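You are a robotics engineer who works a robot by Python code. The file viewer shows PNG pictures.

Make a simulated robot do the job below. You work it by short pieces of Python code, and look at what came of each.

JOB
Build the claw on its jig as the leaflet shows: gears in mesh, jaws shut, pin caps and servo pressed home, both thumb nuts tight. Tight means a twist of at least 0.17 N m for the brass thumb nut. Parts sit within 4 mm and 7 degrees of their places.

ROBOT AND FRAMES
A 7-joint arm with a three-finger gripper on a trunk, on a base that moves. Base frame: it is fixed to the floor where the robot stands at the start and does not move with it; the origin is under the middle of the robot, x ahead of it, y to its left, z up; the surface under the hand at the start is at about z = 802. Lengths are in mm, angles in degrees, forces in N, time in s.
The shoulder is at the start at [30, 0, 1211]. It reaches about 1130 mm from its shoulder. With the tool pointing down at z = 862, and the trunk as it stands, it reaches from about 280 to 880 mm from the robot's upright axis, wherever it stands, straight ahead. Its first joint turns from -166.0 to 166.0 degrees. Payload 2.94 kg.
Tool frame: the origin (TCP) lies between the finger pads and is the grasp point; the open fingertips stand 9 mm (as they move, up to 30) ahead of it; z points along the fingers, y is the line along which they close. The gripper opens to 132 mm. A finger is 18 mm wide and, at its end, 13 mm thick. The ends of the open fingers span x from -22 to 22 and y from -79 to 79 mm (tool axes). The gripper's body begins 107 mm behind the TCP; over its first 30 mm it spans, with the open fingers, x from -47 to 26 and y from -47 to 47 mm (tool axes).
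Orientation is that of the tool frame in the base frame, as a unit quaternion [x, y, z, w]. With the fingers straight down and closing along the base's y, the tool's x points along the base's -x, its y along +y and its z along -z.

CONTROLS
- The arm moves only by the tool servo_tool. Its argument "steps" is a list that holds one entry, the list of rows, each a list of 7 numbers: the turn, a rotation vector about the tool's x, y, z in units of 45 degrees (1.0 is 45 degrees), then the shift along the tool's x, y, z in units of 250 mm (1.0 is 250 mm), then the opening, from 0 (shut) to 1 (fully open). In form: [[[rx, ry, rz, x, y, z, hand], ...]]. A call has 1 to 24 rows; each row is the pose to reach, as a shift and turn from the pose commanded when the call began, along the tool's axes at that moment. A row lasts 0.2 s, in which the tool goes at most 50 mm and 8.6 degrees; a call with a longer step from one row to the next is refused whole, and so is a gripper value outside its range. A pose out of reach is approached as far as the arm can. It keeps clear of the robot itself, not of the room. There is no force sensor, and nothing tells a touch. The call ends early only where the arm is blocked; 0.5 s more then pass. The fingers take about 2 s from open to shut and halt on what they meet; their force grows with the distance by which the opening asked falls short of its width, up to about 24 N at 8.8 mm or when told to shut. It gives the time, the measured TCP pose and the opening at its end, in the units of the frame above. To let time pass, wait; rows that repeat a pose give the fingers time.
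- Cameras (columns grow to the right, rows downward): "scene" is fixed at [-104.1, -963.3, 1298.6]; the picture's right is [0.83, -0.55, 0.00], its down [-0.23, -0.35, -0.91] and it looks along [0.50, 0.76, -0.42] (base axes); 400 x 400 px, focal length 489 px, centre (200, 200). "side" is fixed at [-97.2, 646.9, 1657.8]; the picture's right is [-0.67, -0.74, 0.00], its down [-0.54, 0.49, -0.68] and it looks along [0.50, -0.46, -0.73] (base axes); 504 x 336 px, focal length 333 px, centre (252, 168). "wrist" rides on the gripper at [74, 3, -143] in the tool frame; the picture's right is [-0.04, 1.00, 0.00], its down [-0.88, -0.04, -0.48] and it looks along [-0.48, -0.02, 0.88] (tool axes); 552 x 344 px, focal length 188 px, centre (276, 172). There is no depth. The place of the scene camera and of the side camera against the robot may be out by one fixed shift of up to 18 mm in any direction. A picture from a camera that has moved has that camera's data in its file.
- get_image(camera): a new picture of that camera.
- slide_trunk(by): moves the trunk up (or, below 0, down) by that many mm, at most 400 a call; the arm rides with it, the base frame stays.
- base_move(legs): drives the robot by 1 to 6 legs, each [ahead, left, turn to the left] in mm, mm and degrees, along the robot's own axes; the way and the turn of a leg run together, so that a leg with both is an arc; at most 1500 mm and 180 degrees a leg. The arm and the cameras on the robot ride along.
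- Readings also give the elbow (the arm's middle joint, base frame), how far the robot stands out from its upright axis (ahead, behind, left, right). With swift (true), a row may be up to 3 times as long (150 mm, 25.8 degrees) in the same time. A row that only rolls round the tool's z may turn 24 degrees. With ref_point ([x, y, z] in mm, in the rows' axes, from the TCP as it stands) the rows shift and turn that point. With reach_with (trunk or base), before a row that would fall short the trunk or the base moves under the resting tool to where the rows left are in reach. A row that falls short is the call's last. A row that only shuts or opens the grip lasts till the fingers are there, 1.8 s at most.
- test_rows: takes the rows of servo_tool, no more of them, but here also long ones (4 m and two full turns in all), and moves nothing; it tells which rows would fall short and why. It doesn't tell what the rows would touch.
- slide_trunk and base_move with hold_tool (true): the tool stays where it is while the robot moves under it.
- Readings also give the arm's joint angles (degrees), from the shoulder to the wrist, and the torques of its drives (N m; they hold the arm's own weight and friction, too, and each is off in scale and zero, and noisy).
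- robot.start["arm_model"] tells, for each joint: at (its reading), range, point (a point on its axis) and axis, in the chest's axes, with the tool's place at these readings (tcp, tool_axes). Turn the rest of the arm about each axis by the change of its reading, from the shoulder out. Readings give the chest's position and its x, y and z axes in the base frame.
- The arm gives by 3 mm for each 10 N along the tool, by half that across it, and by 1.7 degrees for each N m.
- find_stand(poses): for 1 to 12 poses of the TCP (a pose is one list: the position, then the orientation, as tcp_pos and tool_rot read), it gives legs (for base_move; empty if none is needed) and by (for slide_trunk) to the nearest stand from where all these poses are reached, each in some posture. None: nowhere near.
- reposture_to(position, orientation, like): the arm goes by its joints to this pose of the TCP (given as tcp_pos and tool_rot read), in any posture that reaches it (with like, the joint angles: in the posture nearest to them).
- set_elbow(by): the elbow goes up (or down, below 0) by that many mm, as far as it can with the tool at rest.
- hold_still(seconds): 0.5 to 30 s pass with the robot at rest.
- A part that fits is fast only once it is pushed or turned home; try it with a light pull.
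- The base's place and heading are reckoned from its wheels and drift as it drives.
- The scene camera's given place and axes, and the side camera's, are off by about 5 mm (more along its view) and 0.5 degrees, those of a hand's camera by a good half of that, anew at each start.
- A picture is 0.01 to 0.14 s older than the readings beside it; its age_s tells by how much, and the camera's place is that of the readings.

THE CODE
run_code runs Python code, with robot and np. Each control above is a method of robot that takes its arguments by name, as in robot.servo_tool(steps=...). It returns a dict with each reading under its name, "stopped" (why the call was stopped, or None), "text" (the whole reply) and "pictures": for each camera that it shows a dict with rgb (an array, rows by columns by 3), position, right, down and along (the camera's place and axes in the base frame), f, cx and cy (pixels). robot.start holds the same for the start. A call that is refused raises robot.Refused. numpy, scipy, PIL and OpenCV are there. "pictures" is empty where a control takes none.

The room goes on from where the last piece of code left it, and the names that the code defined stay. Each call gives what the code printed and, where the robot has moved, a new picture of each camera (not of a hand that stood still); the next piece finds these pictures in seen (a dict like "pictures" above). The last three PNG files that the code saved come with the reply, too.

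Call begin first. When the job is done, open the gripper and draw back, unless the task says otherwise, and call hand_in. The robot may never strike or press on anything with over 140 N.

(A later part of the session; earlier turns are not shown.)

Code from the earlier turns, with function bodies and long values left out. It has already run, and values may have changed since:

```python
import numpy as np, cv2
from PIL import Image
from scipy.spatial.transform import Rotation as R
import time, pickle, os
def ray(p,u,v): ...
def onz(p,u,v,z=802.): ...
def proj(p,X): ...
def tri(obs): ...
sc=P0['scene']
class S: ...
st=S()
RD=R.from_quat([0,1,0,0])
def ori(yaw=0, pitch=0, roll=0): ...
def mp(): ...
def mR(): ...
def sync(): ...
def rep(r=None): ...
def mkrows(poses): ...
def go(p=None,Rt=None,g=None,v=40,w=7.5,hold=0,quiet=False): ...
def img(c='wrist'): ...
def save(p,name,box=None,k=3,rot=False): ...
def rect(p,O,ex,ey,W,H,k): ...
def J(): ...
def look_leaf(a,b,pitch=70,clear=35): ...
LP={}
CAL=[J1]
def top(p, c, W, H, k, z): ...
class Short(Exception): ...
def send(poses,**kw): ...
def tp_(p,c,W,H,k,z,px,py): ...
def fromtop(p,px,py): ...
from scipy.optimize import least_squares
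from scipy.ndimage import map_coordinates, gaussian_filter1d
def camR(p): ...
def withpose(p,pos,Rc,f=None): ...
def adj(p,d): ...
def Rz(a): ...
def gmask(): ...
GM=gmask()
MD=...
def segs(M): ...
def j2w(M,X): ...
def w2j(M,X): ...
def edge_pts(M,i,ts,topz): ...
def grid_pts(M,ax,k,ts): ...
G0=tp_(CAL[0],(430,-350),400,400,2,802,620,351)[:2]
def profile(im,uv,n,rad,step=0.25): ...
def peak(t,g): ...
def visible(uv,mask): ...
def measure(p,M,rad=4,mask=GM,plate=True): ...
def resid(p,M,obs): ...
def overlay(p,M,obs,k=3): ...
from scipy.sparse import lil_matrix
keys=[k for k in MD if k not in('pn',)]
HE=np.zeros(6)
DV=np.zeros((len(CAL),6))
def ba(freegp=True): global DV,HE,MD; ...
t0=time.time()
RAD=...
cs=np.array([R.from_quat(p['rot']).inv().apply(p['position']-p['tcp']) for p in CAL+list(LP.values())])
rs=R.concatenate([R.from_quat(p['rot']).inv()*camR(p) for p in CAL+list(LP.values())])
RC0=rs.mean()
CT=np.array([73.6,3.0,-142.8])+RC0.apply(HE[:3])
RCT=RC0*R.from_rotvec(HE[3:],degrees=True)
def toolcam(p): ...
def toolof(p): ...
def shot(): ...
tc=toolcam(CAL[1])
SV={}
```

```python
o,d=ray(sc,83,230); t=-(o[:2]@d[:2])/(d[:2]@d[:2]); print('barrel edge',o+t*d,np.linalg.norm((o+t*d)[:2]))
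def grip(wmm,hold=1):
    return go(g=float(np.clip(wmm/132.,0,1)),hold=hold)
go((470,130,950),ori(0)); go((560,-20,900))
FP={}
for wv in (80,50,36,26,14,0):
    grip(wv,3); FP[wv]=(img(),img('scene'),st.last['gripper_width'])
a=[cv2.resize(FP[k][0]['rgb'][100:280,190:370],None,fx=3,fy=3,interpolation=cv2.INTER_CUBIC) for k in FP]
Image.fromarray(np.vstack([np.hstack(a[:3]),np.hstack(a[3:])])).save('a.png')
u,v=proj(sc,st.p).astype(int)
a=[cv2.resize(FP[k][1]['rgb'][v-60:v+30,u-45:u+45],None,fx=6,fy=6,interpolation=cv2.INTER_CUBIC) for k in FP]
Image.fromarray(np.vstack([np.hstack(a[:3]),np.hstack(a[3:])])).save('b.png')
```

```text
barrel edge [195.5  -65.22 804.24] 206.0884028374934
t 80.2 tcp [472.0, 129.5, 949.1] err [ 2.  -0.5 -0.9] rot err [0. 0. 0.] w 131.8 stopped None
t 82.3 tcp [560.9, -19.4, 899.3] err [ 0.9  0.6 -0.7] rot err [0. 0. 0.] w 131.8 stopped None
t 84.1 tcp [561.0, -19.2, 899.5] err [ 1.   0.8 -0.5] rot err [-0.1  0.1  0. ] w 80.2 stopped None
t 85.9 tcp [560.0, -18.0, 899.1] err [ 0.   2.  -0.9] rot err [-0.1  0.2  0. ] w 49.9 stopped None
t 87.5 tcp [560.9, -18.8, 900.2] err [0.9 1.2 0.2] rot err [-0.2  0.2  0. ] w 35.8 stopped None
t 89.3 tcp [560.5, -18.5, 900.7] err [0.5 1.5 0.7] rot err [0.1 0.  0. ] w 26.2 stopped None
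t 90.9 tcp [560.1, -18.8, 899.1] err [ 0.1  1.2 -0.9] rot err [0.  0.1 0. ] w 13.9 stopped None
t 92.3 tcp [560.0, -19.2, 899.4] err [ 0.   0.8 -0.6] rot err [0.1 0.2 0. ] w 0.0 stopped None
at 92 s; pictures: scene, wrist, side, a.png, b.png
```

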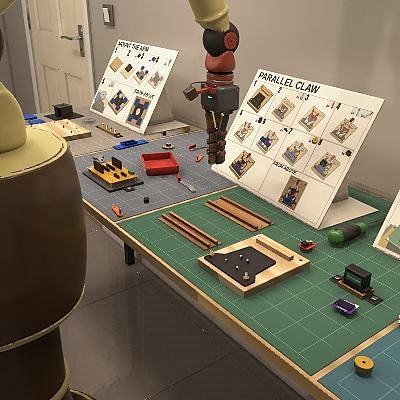

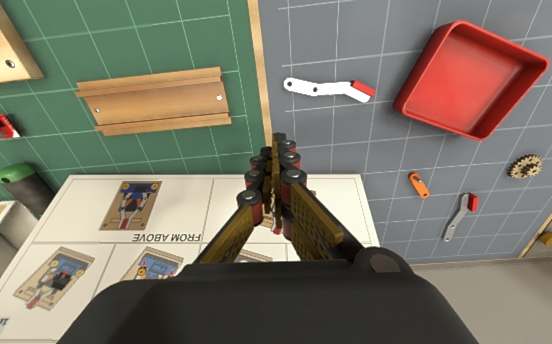

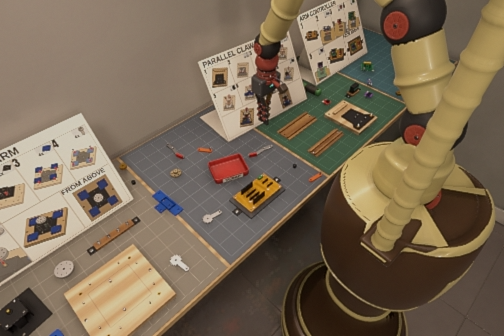

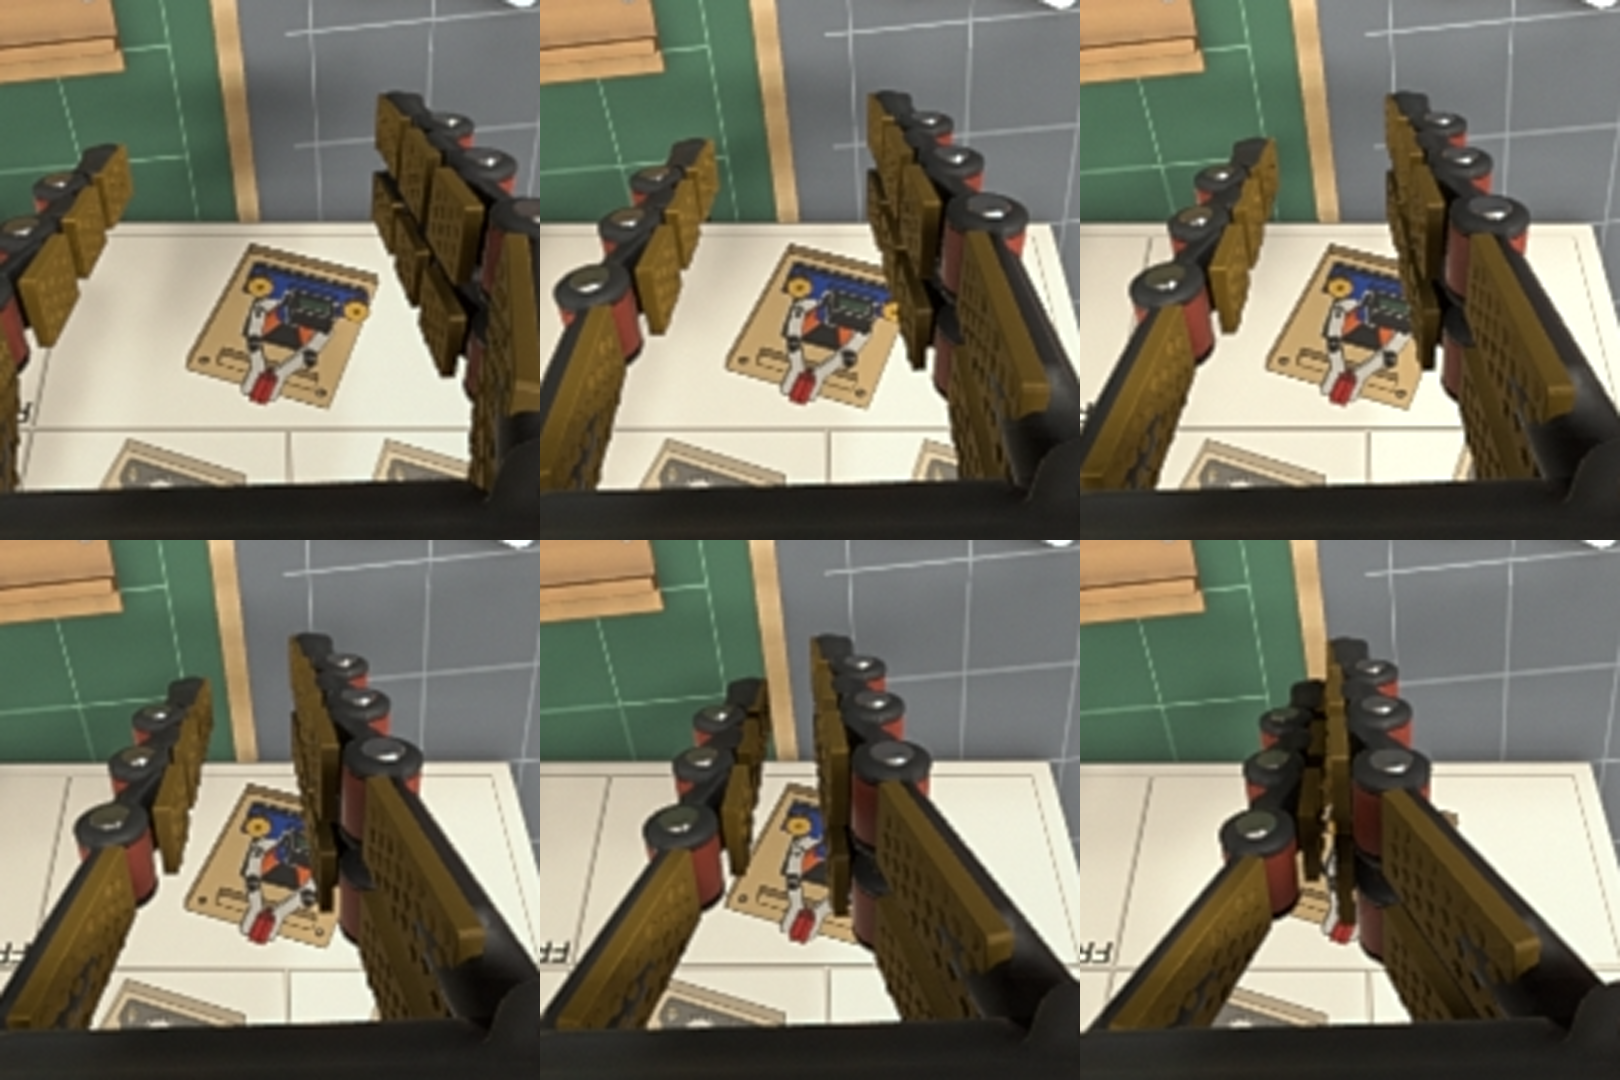

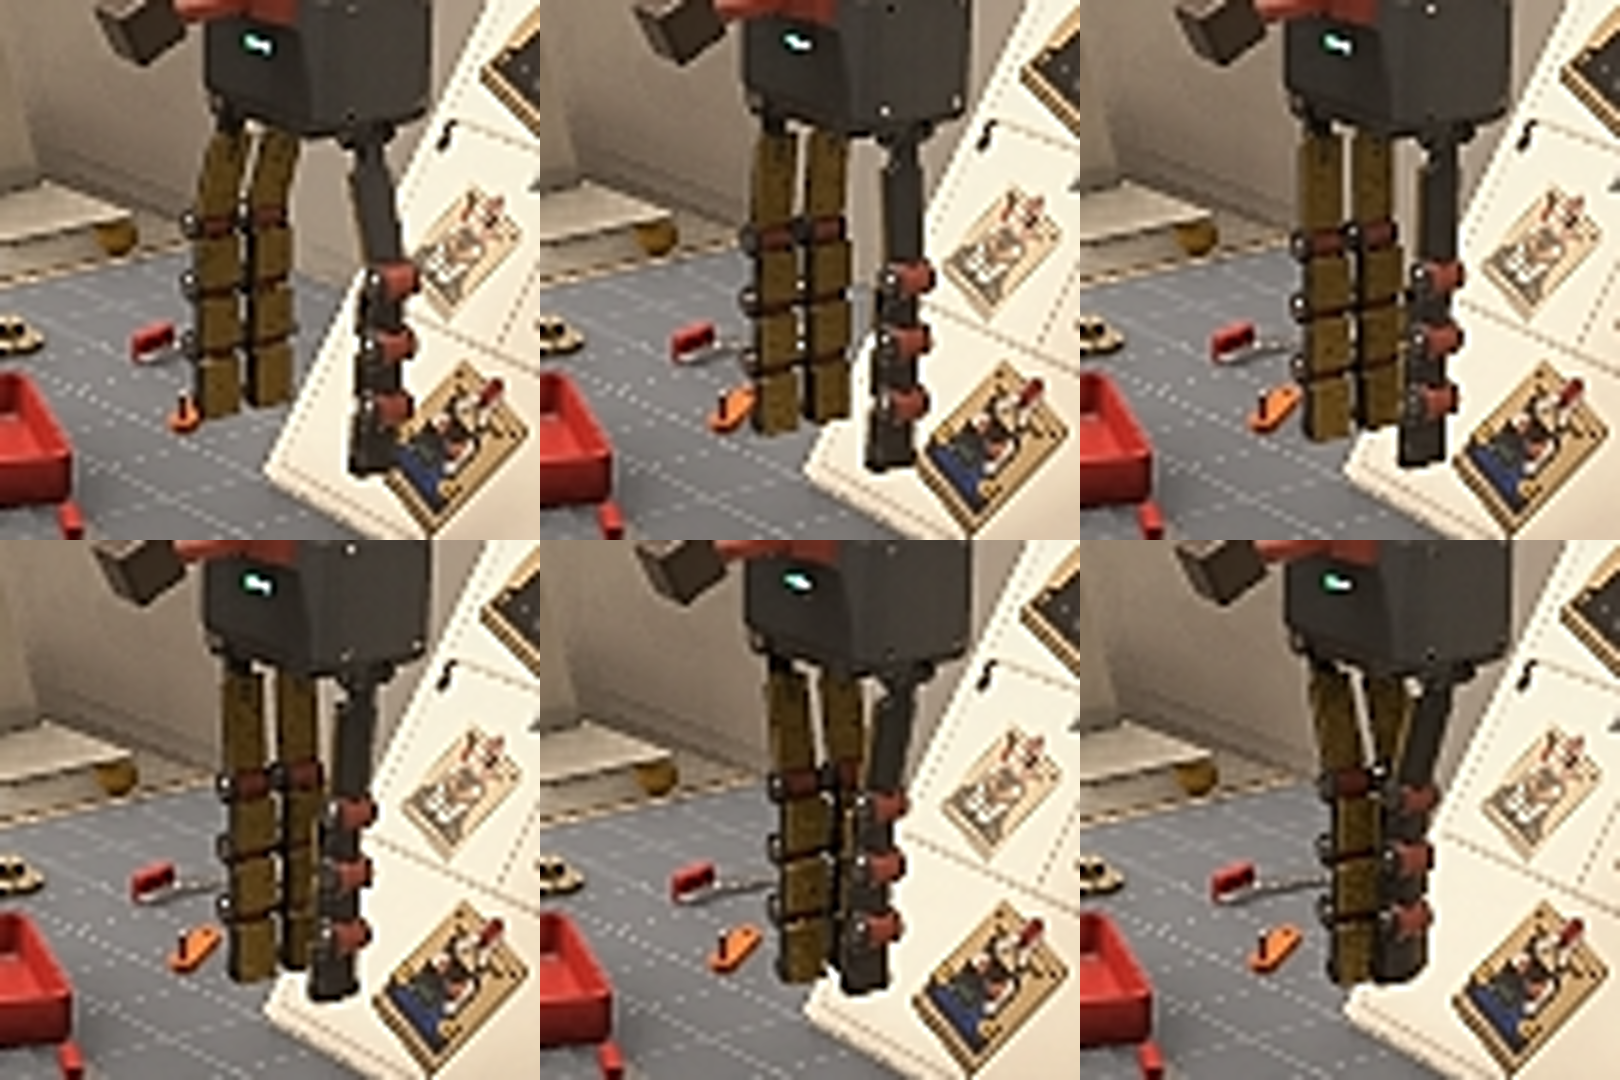

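```python
TC=toolcam(CAL[1])
def fmask(wd):
    m=np.zeros((344,552),np.uint8); m[255:]=1
    zt_=31-(55.6-np.sqrt(55.6**2-((wd-45)/2)**2))
    for sg,hx in((-1,11),(1,24)):
        P=[(x,sg*(wd/2+y),z) for x in(-hx,hx) for y in(-2,16) for z in(zt_,zt_-25)]+[(x*1.15,sg*(wd/2+y),zt_-80) for x in(-hx,hx) for y in(-2,24)]
        cv2.fillConvexPoly(m,cv2.convexHull(proj(TC,P).astype(np.int32)),1)
        P=[(x*1.15,sg*(wd/2+y),zt_-70) for x in(-hx,hx) for y in(-2,24)]+[(x,sg*y,-100) for x in(-hx,hx) for y in(18,45)]
        cv2.fillConvexPoly(m,cv2.convexHull(proj(TC,P).astype(np.int32)),1)
    return cv2.dilate(m,np.ones((5,5),np.uint8))
BOFF=[np.zeros(3),R.identity()]
def locate(p,extra=None,plate=True,rads=(4,2),verb=False,wd=None):
    m=fmask(st.last['gripper_width'] if wd is None else wd)
    if extra is not None: m=np.maximum(m,extra)
    d=np.zeros(6)
    for rad in rads:
        ob=measure(adj(p,d),MD,rad,m,plate)
        def f(x):
            e=resid(adj(p,x),MD,ob)/0.25
            return np.r_[np.sign(e)*np.sqrt(np.log1p(e*e)),x/[3,3,3,.4,.4,.4]]
        d=least_squares(f,d,x_scale=[1,1,1,.2,.2,.2],max_nfev=30).x
    q=adj(p,d); e=resid(q,MD,ob); q['med']=np.median(np.abs(e)); q['n']=len(e); q['d']=d; q['ob']=ob
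    q['T'],q['Rt']=toolof(q)
    if verb: print('loc n',q['n'],'med %.2f'%q['med'],'d',d)
    return q
def eul(Rt): 
    return (Rt*RD.inv()).as_euler('xyz',degrees=True)
grip(14)
go((480,-200,950)); go((380,-480,900)); go((370,-485,845),hold=2); print(J())
for z in (840,837,835,834,833,832,831,830,829):
    go((370,-485,z),hold=2,quiet=True); q=locate(shot())
    print(z,'read',mp(),'vis',q['T'],eul(q['Rt']),'med %.2f'%q['med'],q['n'],st.last['joint torques'][1:4])
    if q['T'][2]-z>2.2: break
go((370,-485,850))
```

```text
t 93.5 tcp [560.0, -19.0, 899.2] err [ 0.   1.  -0.8] rot err [0.1 0.2 0. ] w 13.9 stopped None
t 95.7 tcp [480.3, -199.8, 950.8] err [0.3 0.2 0.8] rot err [0.1 0.2 0. ] w 13.9 stopped None
t 97.9 tcp [379.7, -480.3, 898.9] err [-0.3 -0.3 -1.1] rot err [0.2 0.2 0.1] w 13.9 stopped None
t 99.2 tcp [370.1, -486.5, 844.5] err [ 0.1 -1.5 -0.5] rot err [0.2 0.2 0. ] w 13.9 stopped None
[55.1, 41.8, 12.3, 97.4, -0.1, 28.6, -55.1]
840 read [ 369.6 -484.1  840.6] vis [ 370.33 -484.3   841.06] [0.16 0.28 0.07] med 0.06 318 [-30.87, -19.95, -7.13]
837 read [ 370.6 -484.8  837.9] vis [ 370.38 -484.84  838.04] [0.19 0.29 0.07] med 0.06 309 [-31.36, -19.54, -6.68]
835 read [ 370.  -483.9  833.1] vis [ 370.24 -483.83  835.68] [0.17 0.29 0.08] med 0.05 300 [-30.89, -20.1, -6.94]
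834 read [ 370.1 -485.8  834.3] vis [ 370.29 -484.61  834.4 ] [0.2  0.3  0.07] med 0.06 291 [-31.48, -19.82, -6.82]
833 read [ 369.8 -486.8  833.2] vis [ 370.35 -484.93  833.49] [0.19 0.3  0.08] med 0.06 298 [-31.82, -19.87, -7.32]
832 read [ 368.4 -485.4  832.1] vis [ 369.49 -484.69  832.72] [0.19 0.28 0.07] med 0.06 295 [-31.37, -20.01, -7.18]
831 read [ 369.4 -484.3  831.4] vis [ 370.19 -484.26  831.82] [0.19 0.29 0.08] med 0.06 290 [-30.87, -20.35, -7.42]
830 read [ 368.8 -484.8  829.9] vis [ 370.3  -484.69  831.19] [0.18 0.27 0.08] med 0.06 285 [-31.34, -19.02, -7.13]
829 read [ 368.8 -484.8  829.9] vis [ 370.28 -484.72  831.11] [0.19 0.21 0.09] med 0.06 288 [-28.92, -18.96, -7.13]
t 106.5 tcp [370.4, -485.5, 849.7] err [ 0.4 -0.5 -0.3] rot err [0.2 0.2 0. ] w 13.9 stopped None
at 107 s; pictures: scene, wrist, side
```

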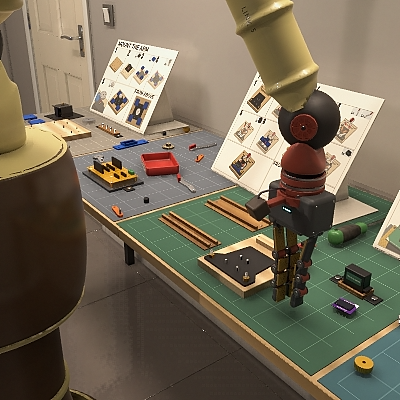

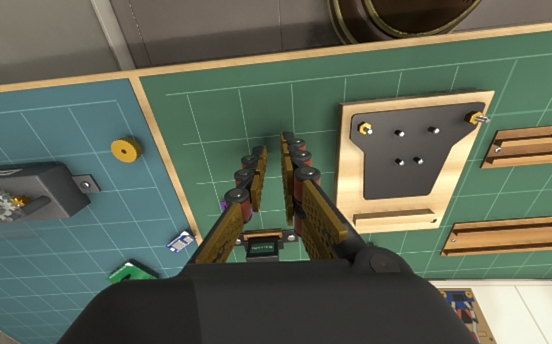

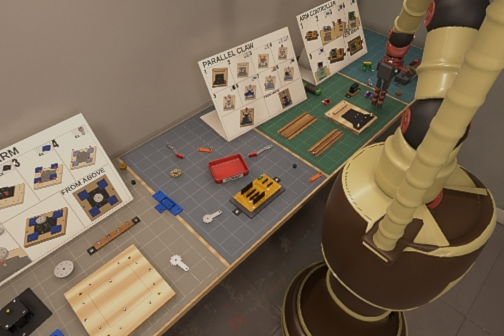

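```python
def tip(wd): return 30.6-(55.6-np.sqrt(55.6**2-((wd-45)/2)**2))
CR=[adj(adj(p,HE),DV[i]) for i,p in enumerate(CAL)]
def jtop(p,c,W,H,k,z):
    O=j2w(MD,[c[0]+H/2,c[1]+W/2,z]); Q=Rz(MD['th'])
    return rect(p,O,Q@[0,-1,0],Q@[-1,0,0],W,H,k)
def blob(p,X,rad=4.5,ch=2):
    uv=proj(p,X);im=p['rgb'][...,ch].astype(float)
    for it in range(3):
        yy,xx=np.mgrid[0:344,0:552]+0.5;m=(xx-uv[0])**2+(yy-uv[1])**2<rad**2
        if m.sum()<5: return None
        v=im[m];wt=np.clip(v-(np.median(v)+0.3*(v.max()-np.median(v))),0,None)
        uv=np.array([(wt*xx[m]).sum(),(wt*yy[m]).sum()])/wt.sum()
    return uv
for n,X in dict(GL=(0,15,830),GR=(0,-15,830),LL=(30,9,830),LR=(30,-9,830),SL=(-8,48,840),SR=(-8,-48,840)).items():
    X=j2w(MD,X)
    for it in range(2):
        ob=[(p,*blob(p,X)) for p in CR]; X,e=tri(ob)
        ob=[o for o,e_ in zip(ob,e) if np.linalg.norm(e_)<1.2];X,e=tri(ob)
    print(n,w2j(MD,X),len(ob),np.std(e))
q=locate(shot()); SIDE1=q
save(q,'a.png',box=(335,85,505,235),k=9)
def wire(p,polys,box,k,name,cols=None):
    im=np.array(Image.fromarray(p['rgb']).crop(box).resize(((box[2]-box[0])*k,(box[3]-box[1])*k),Image.BICUBIC))
    for i,P in enumerate(polys):
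        uv=(proj(p,P)-box[:2])*k
        cv2.polylines(im,[np.round(uv*16).astype(np.int32)],False,(cols[i] if cols else (255,0,0)),1,cv2.LINE_AA,4)
    if name: Image.fromarray(im).save(name)
    return im
def circ(c,r,n=40):
    a=np.linspace(0,2*np.pi,n); return np.asarray(c)+np.c_[r*np.cos(a),r*np.sin(a),0*a]
def vert(p,base,W,H,k):
    # view on the vertical plane through base that faces the camera
    d=np.asarray(base)-p['position'];d[2]=0;d/=np.linalg.norm(d);ex=np.array([d[1],-d[0],0])
    return rect(p,np.asarray(base)-ex*W/2+[0,0,H-5],ex,[0,0,-1],W,H,k)
ims=[]
for X in [(0,15),(0,-15),(30,9),(-8,48),(-8,-48)]:
    im=vert(q,j2w(MD,[*X,MD['zp']]),20,40,16).copy()
    for h in range(0,35,5): cv2.line(im,(0,(35-h)*16),(40,(35-h)*16),(255,0,0),1)
    ims.append(im)
Image.fromarray(np.hstack(ims)).save('b.png')
```

```text
GL [  0.83  15.37 829.61] 15 0.17243356208503416
GR [  0.79 -14.9  829.88] 15 0.13287420951996498
LL [ 30.58   9.19 829.6 ] 15 0.19232495649002207
LR [ 30.51  -8.72 829.77] 15 0.21561282171728308
SL [ -7.2   47.67 839.06] 5 0.06999999999999999
SR [ -7.38 -47.84 837.71] 5 0.157797338380595
at 107 s; pictures: a.png, b.png
```

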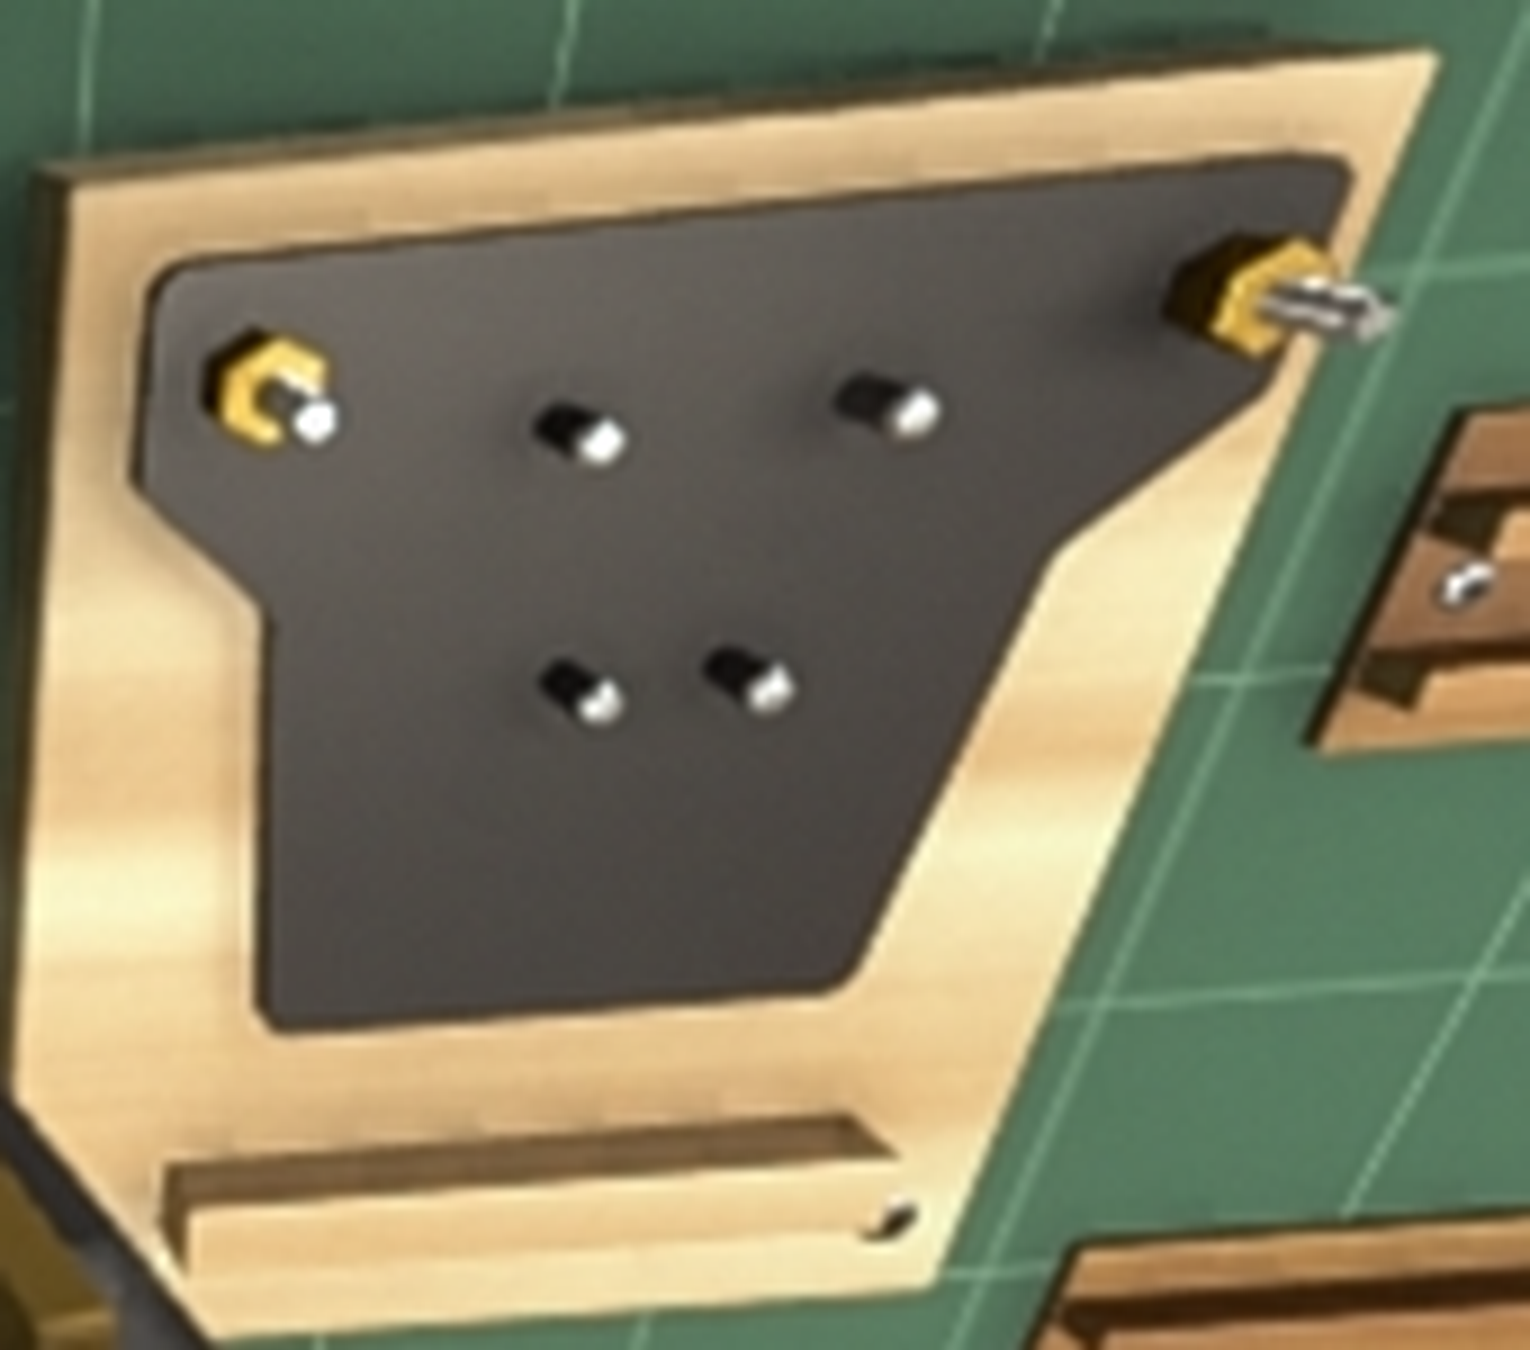

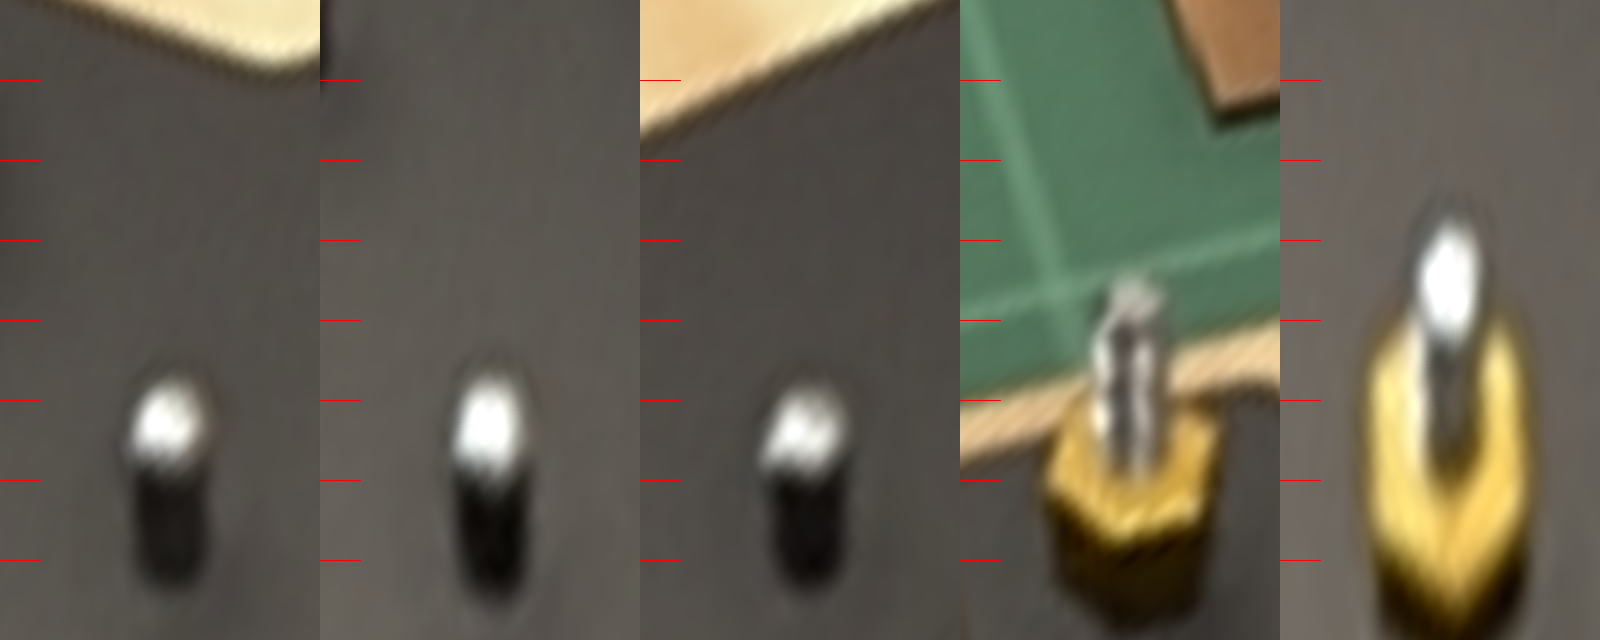

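```python
go((400,-400,950)); go((520,0,980),ori(0)); grip(60); go((430,400,930))
GV=[]
for pos,yaw in [((440,370,880),0),((410,340,880),-97),((410,420,890),-97),((390,510,880),10),((330,470,880),10),((420,440,900),80),((470,420,900),-40)]:
    go(pos,ori(yaw),hold=1); GV.append(shot()); 
print(J())
MATS={}
MATS['grey']=dict(o=onz(SV['link_cap'],*proj(SV['link_cap'],tp_(None,(345,0),160,200,5,806,413,317)),802.76)[:2],th=3.05,px=49.7,py=49.7,ki=(-2,8),kj=(0,8))
MATS['tan']=dict(o=onz(SV['gears'],*proj(SV['gears'],tp_(None,(380,435),270,170,6,806,675,637)),802.76)[:2],th=3.05,px=49.7,py=49.7,ki=(-2,8),kj=(0,3))
print(MATS)
def mpts(G,ax,k,ts,z=None):
    P=np.c_[np.full(len(ts),k*G['px']),ts*G['py']] if ax==0 else np.c_[ts*G['px'],np.full(len(ts),k*G['py'])]
    return np.c_[P,np.full(len(ts),G.get('z',MD['zt']))]@Rz(G['th']).T+np.r_[G['o'],0]
def mmeasure(p,names,rad,mask):
    rgb=p['rgb'].astype(float);lum=rgb.mean(2);out=[]
    med=cv2.medianBlur(p['rgb'],7).astype(float).mean(2)
    rough=(cv2.dilate(med,np.ones((9,9)))-cv2.erode(med,np.ones((9,9))))>22
    bad=np.maximum(mask,rough.astype(np.uint8))
    for nm in names:
        G=MATS[nm]
        for ax,ks,rng in((0,G['ki'],G['kj']),(1,G['kj'],G['ki'])):
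            for k in range(ks[0],ks[1]+1):
                ts=np.arange(rng[0],rng[1],0.08);ts=ts[np.abs((ts+.5)%1-.5)>.1]
                X=mpts(G,ax,k,ts);dep=(X-p['position'])@p['along'];keep=(dep>50)&(np.linalg.norm((X-p['position'])[:,:2],axis=1)<260)
                ts=ts[keep];X=X[keep]
                if len(ts)==0: continue
                uv=proj(p,X);tg=proj(p,mpts(G,ax,k,ts+.02))-uv;tg/=np.linalg.norm(tg,axis=1)[:,None];n=np.c_[-tg[:,1],tg[:,0]]
                t,v=profile(lum,uv,n,rad);g=-gaussian_filter1d(v,3.5,axis=1,order=2)*16
                o,m,ok=peak(t,g);ok&=visible(uv,bad)&(m>4)&(m<40)
                if ok.sum(): out.append((nm,(ax,k,ts[ok]),(uv+n*o[:,None])[ok],n[ok]))
    return out
def mresid(p,ob,MT=None):
    MT=MT or MATS
    return np.concatenate([((proj(p,mpts(MT[nm],*a))-uv)*n).sum(1) for nm,a,uv,n in ob])
def rob(e): return np.sign(e)*np.sqrt(np.log1p(e*e))
def fitmats(ps,wds,names):
    dv=np.zeros((len(ps),6))
    for rad in(4,2):
        obs=[mmeasure(adj(p,dv[i]),names,rad,fmask(wds[i])) for i,p in enumerate(ps)]
        def un(x):
            MT={}
            for j,nm in enumerate(names):
                a=x[6*j:6*j+6];MT[nm]=dict(MATS[nm],o=a[:2],th=a[2],px=a[3],py=a[4],z=a[5])
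            return MT,x[6*len(names):].reshape(-1,6)
        def f(x):
            MT,dv=un(x);return np.concatenate([np.r_[rob(mresid(adj(p,dv[i]),obs[i],MT)/.3),dv[i]/[.5,.5,.5,.07,.07,.07]] for i,p in enumerate(ps)])
        x=np.r_[np.concatenate([[*MATS[n]['o'],MATS[n]['th'],MATS[n]['px'],MATS[n]['py'],MATS[n].get('z',802.76)] for n in names]),dv.ravel()]
        from scipy.optimize._numdiff import approx_derivative
        for it in range(6):
            Jm=approx_derivative(f,x,method='2-point',abs_step=1e-4);x=x-0.8*np.linalg.solve(Jm.T@Jm+1e-6*np.eye(len(x)),Jm.T@f(x))
        MT,dv=un(x);MATS.update(MT)
        print(MT,[(len(mresid(adj(p,dv[i]),obs[i])),round(float(np.median(np.abs(mresid(adj(p,dv[i]),obs[i])))),2)) for i,p in enumerate(ps)])
    return dv
dv=fitmats(GV+list(SV.values()),[60]*len(GV)+[132]*5,['grey','tan']);print(dv)
GVR=[adj(p,dv[i]) for i,p in enumerate(GV)]
SVR={k:adj(p,dv[len(GV)+i]) for i,(k,p) in enumerate(SV.items())}
Image.fromarray(np.hstack([top(GVR[1],(400,340),110,100,7,807.8),top(GVR[3],(335,510),110,100,7,807.8)])).save('a.png')
```

```text
t 108.4 tcp [399.3, -399.8, 950.3] err [-0.7  0.2  0.3] rot err [0.1 0.2 0. ] w 13.9 stopped None
t 111.7 tcp [520.7, 0.4, 980.9] err [0.7 0.4 0.9] rot err [0.1 0.2 0. ] w 13.9 stopped None
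t 113.3 tcp [520.4, 1.1, 979.9] err [ 0.4  1.1 -0.1] rot err [-0.2  0.2  0. ] w 60.2 stopped None
t 116.0 tcp [430.7, 400.1, 929.4] err [ 0.7  0.1 -0.6] rot err [-0.3  0.2  0. ] w 60.2 stopped None
t 117.2 tcp [439.5, 370.0, 879.6] err [-0.5  0.  -0.4] rot err [-0.2  0.2  0. ] w 60.2 stopped None
t 120.5 tcp [410.0, 340.6, 880.6] err [0.  0.6 0.6] rot err [-0.2  0.2  0.1] w 60.2 stopped None
t 121.7 tcp [409.9, 419.7, 892.0] err [-0.1 -0.3  2. ] rot err [-0.3  0.   0.2] w 60.2 stopped None
t 125.2 tcp [389.6, 510.7, 880.9] err [-0.4  0.7  0.9] rot err [-0.3 -0.   0.1] w 60.2 stopped None
t 126.4 tcp [332.5, 470.8, 879.0] err [ 2.5  0.8 -1. ] rot err [-0.3 -0.  -0. ] w 60.2 stopped None
t 128.9 tcp [420.0, 439.9, 899.5] err [ 0.  -0.1 -0.5] rot err [-0.5  0.   0. ] w 60.2 stopped None
t 133.0 tcp [470.9, 419.8, 899.8] err [ 0.9 -0.2 -0.2] rot err [-0.  -0.1 -0.2] w 60.2 stopped None
[-43.6, 33.9, 21.6, 90.0, 0.1, 34.1, 83.7]
{'grey': {'o': array([382.63,  -2.72]), 'th': 3.05, 'px': 49.7, 'py': 49.7, 'ki': (-2, 8), 'kj': (0, 8)}, 'tan': {'o': array([358.98, 457.79]), 'th': 3.05, 'px': 49.7, 'py': 49.7, 'ki': (-2, 8), 'kj': (0, 3)}}
{'grey': {'o': array([381.26,  -1.32]), 'th': np.float64(1.8983929051964006), 'px': np.float64(50.07628034299863), 'py': np.float64(-572.922531197066), 'ki': (-2, 8), 'kj': (0, 8), 'z': np.float64(802.0574939519464)}, 'tan': {'o': array([358.4 , 458.03]), 'th': np.float64(3.161682559011911), 'px': np.float64(50.030255112005165), 'py': np.float64(49.980699522055254), 'ki': (-2, 8), 'kj': (0, 3), 'z': np.float64(801.3892645776765)}} [(397, 27.92), (398, 9.79), (413, 0.08), (356, 0.28), (362, 0.25), (454, 8.58), (507, 9.74), (307, 6.05), (263, 39.25), (498, 56.57), (554, 36.8), (414, 26.6)]
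{'grey': {'o': array([381.86,  -1.57]), 'th': np.float64(3.103729524982383), 'px': np.float64(50.05623085216036), 'py': np.float64(-227.39653391133166), 'ki': (-2, 8), 'kj': (0, 8), 'z': np.float64(800.9546583920621)}, 'tan': {'o': array([358.6 , 457.85]), 'th': np.float64(3.041030454690439), 'px': np.float64(49.896912013901876), 'py': np.float64(49.830007384608855), 'ki': (-2, 8), 'kj': (0, 3), 'z': np.float64(801.8913648505107)}} [(161, 0.07), (15, 0.12), (271, 0.04), (187, 0.1), (201, 0.09), (181, 0.05), (225, 0.03), (52, 0.11), (7, 0.13), (23, 0.05), (181, 0.04), (195, 0.11)]
[[-0.25 -0.2   0.18  0.02 -0.03  0.03]
 [ 0.25  0.2  -0.48  0.01 -0.03 -0.02]
 [ 0.23  0.43 -0.55 -0.02 -0.1   0.06]
 [ 0.19 -0.26  0.33  0.03  0.01  0.01]
 [-0.1  -0.44  0.31  0.04 -0.02  0.03]
 [-0.36  0.55  0.12 -0.06  0.01 -0.02]
 [ 0.32 -0.06  0.   -0.05  0.07  0.01]
 [ 0.48 -0.37  0.09  0.03  0.04  0.01]
 [-0.35  0.31  0.02 -0.02 -0.02 -0.03]
 [-0.15 -0.1  -0.42  0.03  0.01 -0.04]
 [-0.2  -0.19  0.02  0.01  0.02 -0.03]
 [-0.18 -0.3   0.14 -0.    0.02 -0.09]]
at 133 s; pictures: scene, wrist, side, a.png
```

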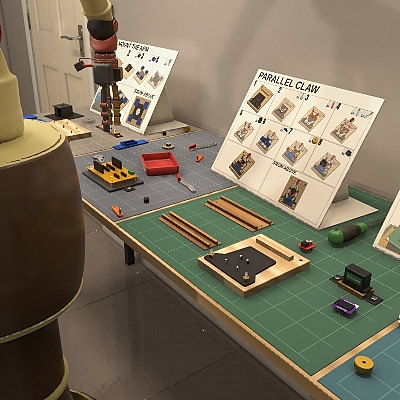

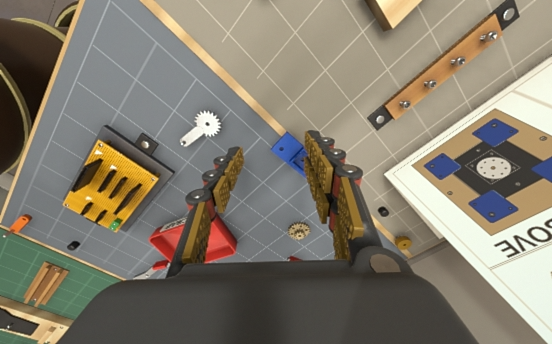

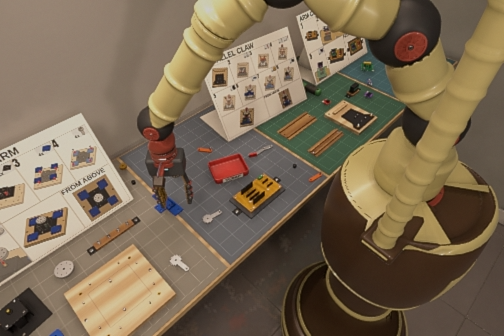

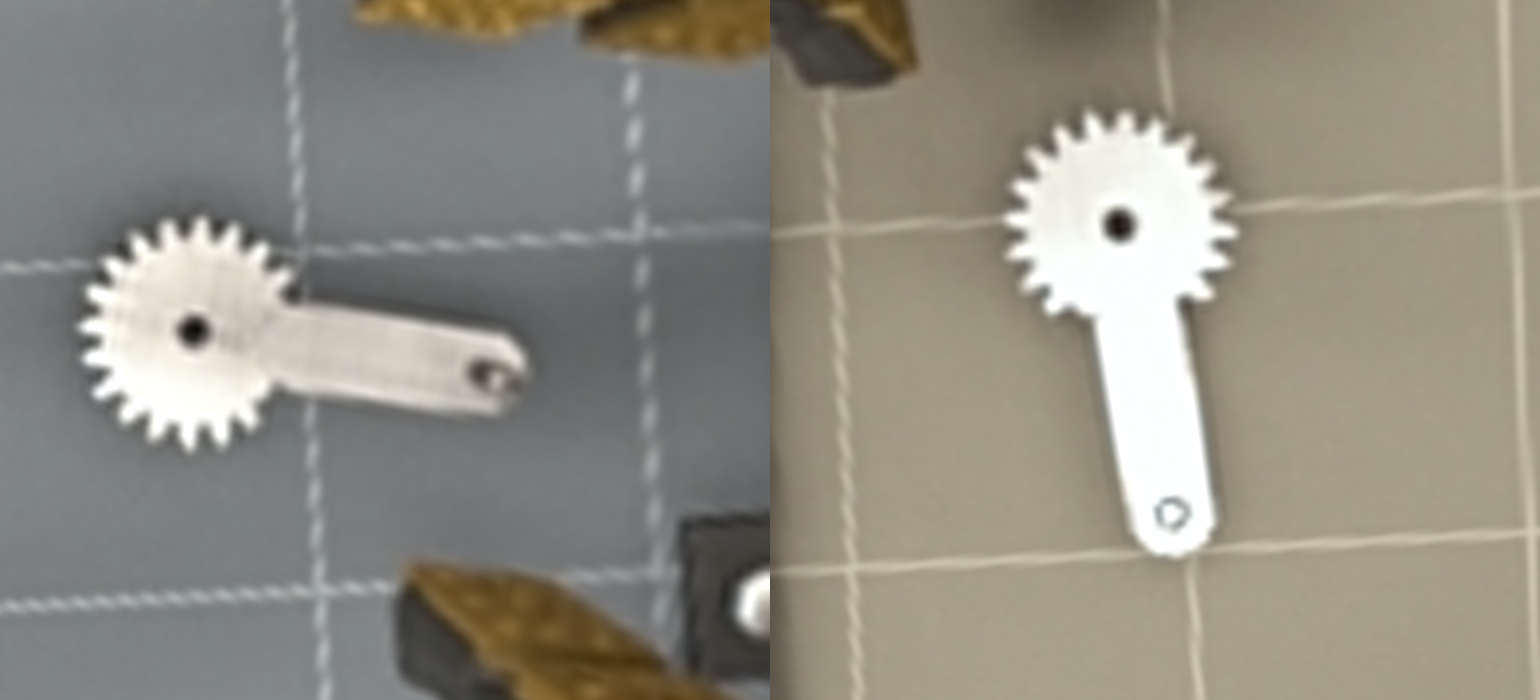

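```python
def irls(f,x,nprior_mask=None,it=8,step=1e-4):
    # f returns (data residuals in sigmas, prior residuals)
    x=np.array(x,float)
    for _ in range(it):
        e,pr=f(x); wt=np.r_[1/np.sqrt(1+e*e),np.ones(len(pr))]; r0=np.r_[e,pr]
        Jm=np.empty((len(r0),len(x)))
        for i in range(len(x)):
            y=x.copy();y[i]+=step;Jm[:,i]=(np.concatenate(f(y))-r0)/step
        Jw=Jm*wt[:,None]; dx=np.linalg.solve(Jw.T@Jw+1e-4*np.eye(len(x)),Jw.T@(r0*wt)); x-=dx
        if np.abs(dx).max()<2e-3: break
    return x
MATS['grey'].update(o=np.array([382.,-1.6]),th=3.05,px=50.,py=50.,z=802.)
def fitmats(ps,wds,names):
    dv=np.zeros((len(ps),6))
    for rad in(4,2):
        obs=[mmeasure(adj(p,dv[i]),names,rad,fmask(wds[i])) for i,p in enumerate(ps)]
        def un(x):
            MT={}
            for j,nm in enumerate(names):
                a=x[5*j:5*j+5];MT[nm]=dict(MATS[nm],o=a[:2],th=a[2],px=a[3],py=a[3],z=a[4])
            return MT,x[5*len(names):].reshape(-1,6)
        def f(x):
            MT,dv=un(x);return np.concatenate([mresid(adj(p,dv[i]),obs[i],MT)/.3 for i,p in enumerate(ps)]),(dv/[.5,.5,.5,.07,.07,.07]).ravel()
        x=np.r_[np.concatenate([[*MATS[n]['o'],MATS[n]['th'],MATS[n]['px'],MATS[n].get('z',802.76)] for n in names]),dv.ravel()]
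        MT,dv=un(irls(f,x));MATS.update(MT)
    print(MT,[(len(mresid(adj(p,dv[i]),obs[i])),round(float(np.median(np.abs(mresid(adj(p,dv[i]),obs[i])))),2)) for i,p in enumerate(ps)])
    return dv
dv=fitmats(GV+list(SV.values()),[60]*len(GV)+[132]*5,['grey','tan']);print(dv)
GVR=[adj(p,dv[i]) for i,p in enumerate(GV)]
SVR={k:adj(p,dv[len(GV)+i]) for i,(k,p) in enumerate(SV.items())}
def mlocate(p,names=('grey','tan'),wd=None,extra=None,rads=(4,2)):
    m=fmask(st.last['gripper_width'] if wd is None else wd);d=np.zeros(6)
    if extra is not None: m=np.maximum(m,extra)
    for rad in rads:
        ob=mmeasure(adj(p,d),names,rad,m)
        d=irls(lambda x:(mresid(adj(p,x),ob)/.25,x/[3,3,3,.3,.3,.3]),d)
    q=adj(p,d); e=mresid(q,ob); q['med']=np.median(np.abs(e)); q['n']=len(e); q['d']=d
    q['T'],q['Rt']=toolof(q); return q
def samp(p,X,ch=None):
    uv=proj(p,X)-0.5; im=p['rgb'].astype(float).mean(2) if ch is None else (ch(p['rgb'].astype(float)) if callable(ch) else p['rgb'][...,ch].astype(float))
    return map_coordinates(im,[uv[...,1],uv[...,0]],order=1,mode='nearest')
def radial(p,c,z,r0,r1,angs,sg=-1,ch=None):
    rr=np.arange(r0,r1,0.1);X=np.stack([c[0]+rr[None]*np.cos(angs)[:,None],c[1]+rr[None]*np.sin(angs)[:,None],np.full((len(angs),len(rr)),z)],-1)
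    g=sg*gaussian_filter1d(samp(p,X,ch),4,axis=1,order=1)*10
    return peak(rr,g)
def teeth(p,c,z,armdir):
    a=np.radians(armdir+np.arange(54,306,1.)); v=samp(p,np.c_[c[0]+15.2*np.cos(a),c[1]+15.2*np.sin(a),0*a+z]);v-=v.mean()
    F=(v*np.exp(20j*a)).mean(); return (np.degrees(np.angle(F))/20-armdir+9)%18-9,abs(F)
def darkblob(p,X,rad=4.5):
    q=dict(p);q['rgb']=255-p['rgb'];return blob(q,X,rad,1)
GA=tp_(None,(400,340),110,100,7,807.8,194,330);GB=tp_(None,(335,510),110,100,7,807.8,1120-770,225)
for X,ids in((GA,(0,1,2,6)),(GB,(3,4,5))):
    ob=[(GVR[i],*darkblob(GVR[i],X)) for i in ids];print(X,tri(ob))
ims=[top(GVR[i],(400,345),80,60,7,807) for i in (0,1,2,6,5,4)]+[top(GVR[i],(335,510),80,80,7,807) for i in (3,4,5)]
Image.fromarray(np.vstack([np.hstack(ims[:3]),np.hstack(ims[3:6]),np.hstack(ims[6:])])).save('a.png')
```

```text
{'grey': {'o': array([382.87,  -1.35]), 'th': np.float64(3.045931590049865), 'px': np.float64(49.97989929233588), 'py': np.float64(49.97989929233588), 'ki': (-2, 8), 'kj': (0, 8), 'z': np.float64(801.4825012191154)}, 'tan': {'o': array([358.49, 457.71]), 'th': np.float64(3.0260801911835613), 'px': np.float64(49.96554023588311), 'py': np.float64(49.96554023588311), 'ki': (-2, 8), 'kj': (0, 3), 'z': np.float64(801.5341735161696)}} [(456, 0.06), (415, 0.04), (451, 0.05), (392, 0.06), (386, 0.07), (509, 0.03), (520, 0.03), (292, 0.07), (258, 0.08), (504, 0.04), (568, 0.05), (481, 0.06)]
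[[-0.57 -0.59  0.07 -0.02 -0.03  0.09]
 [ 0.43 -0.01 -1.54  0.03 -0.01  0.02]
 [ 0.26  0.32 -0.66 -0.07 -0.11  0.08]
 [ 0.19 -0.34  0.28  0.04  0.01  0.02]
 [-0.16 -0.71  0.18  0.04 -0.01  0.08]
 [-0.58  0.09  0.05 -0.1   0.04 -0.  ]
 [ 0.44 -0.11 -0.33 -0.1   0.02  0.  ]
 [ 0.62 -0.21  1.37  0.08  0.03  0.06]
 [-0.41 -0.04  0.57  0.03  0.04 -0.11]
 [-0.12  0.03 -0.97 -0.08  0.02 -0.08]
 [-0.4  -0.07 -0.12  0.    0.01 -0.02]
 [-0.19 -0.46 -0.03 -0.02 -0.01 -0.08]]
[402.86 367.29 807.8 ] (array([402.96, 367.79, 807.45]), [array([ 0., -0.]), array([-0.1,  0. ]), array([ 0., -0.]), array([0., 0.])])
[352.86 515.   807.8 ] (array([351.1 , 515.26, 810.54]), [array([ 0.3, -1.1]), array([-0.8,  0.1]), array([-0.5,  0.6])])
at 133 s; pictures: a.png
```

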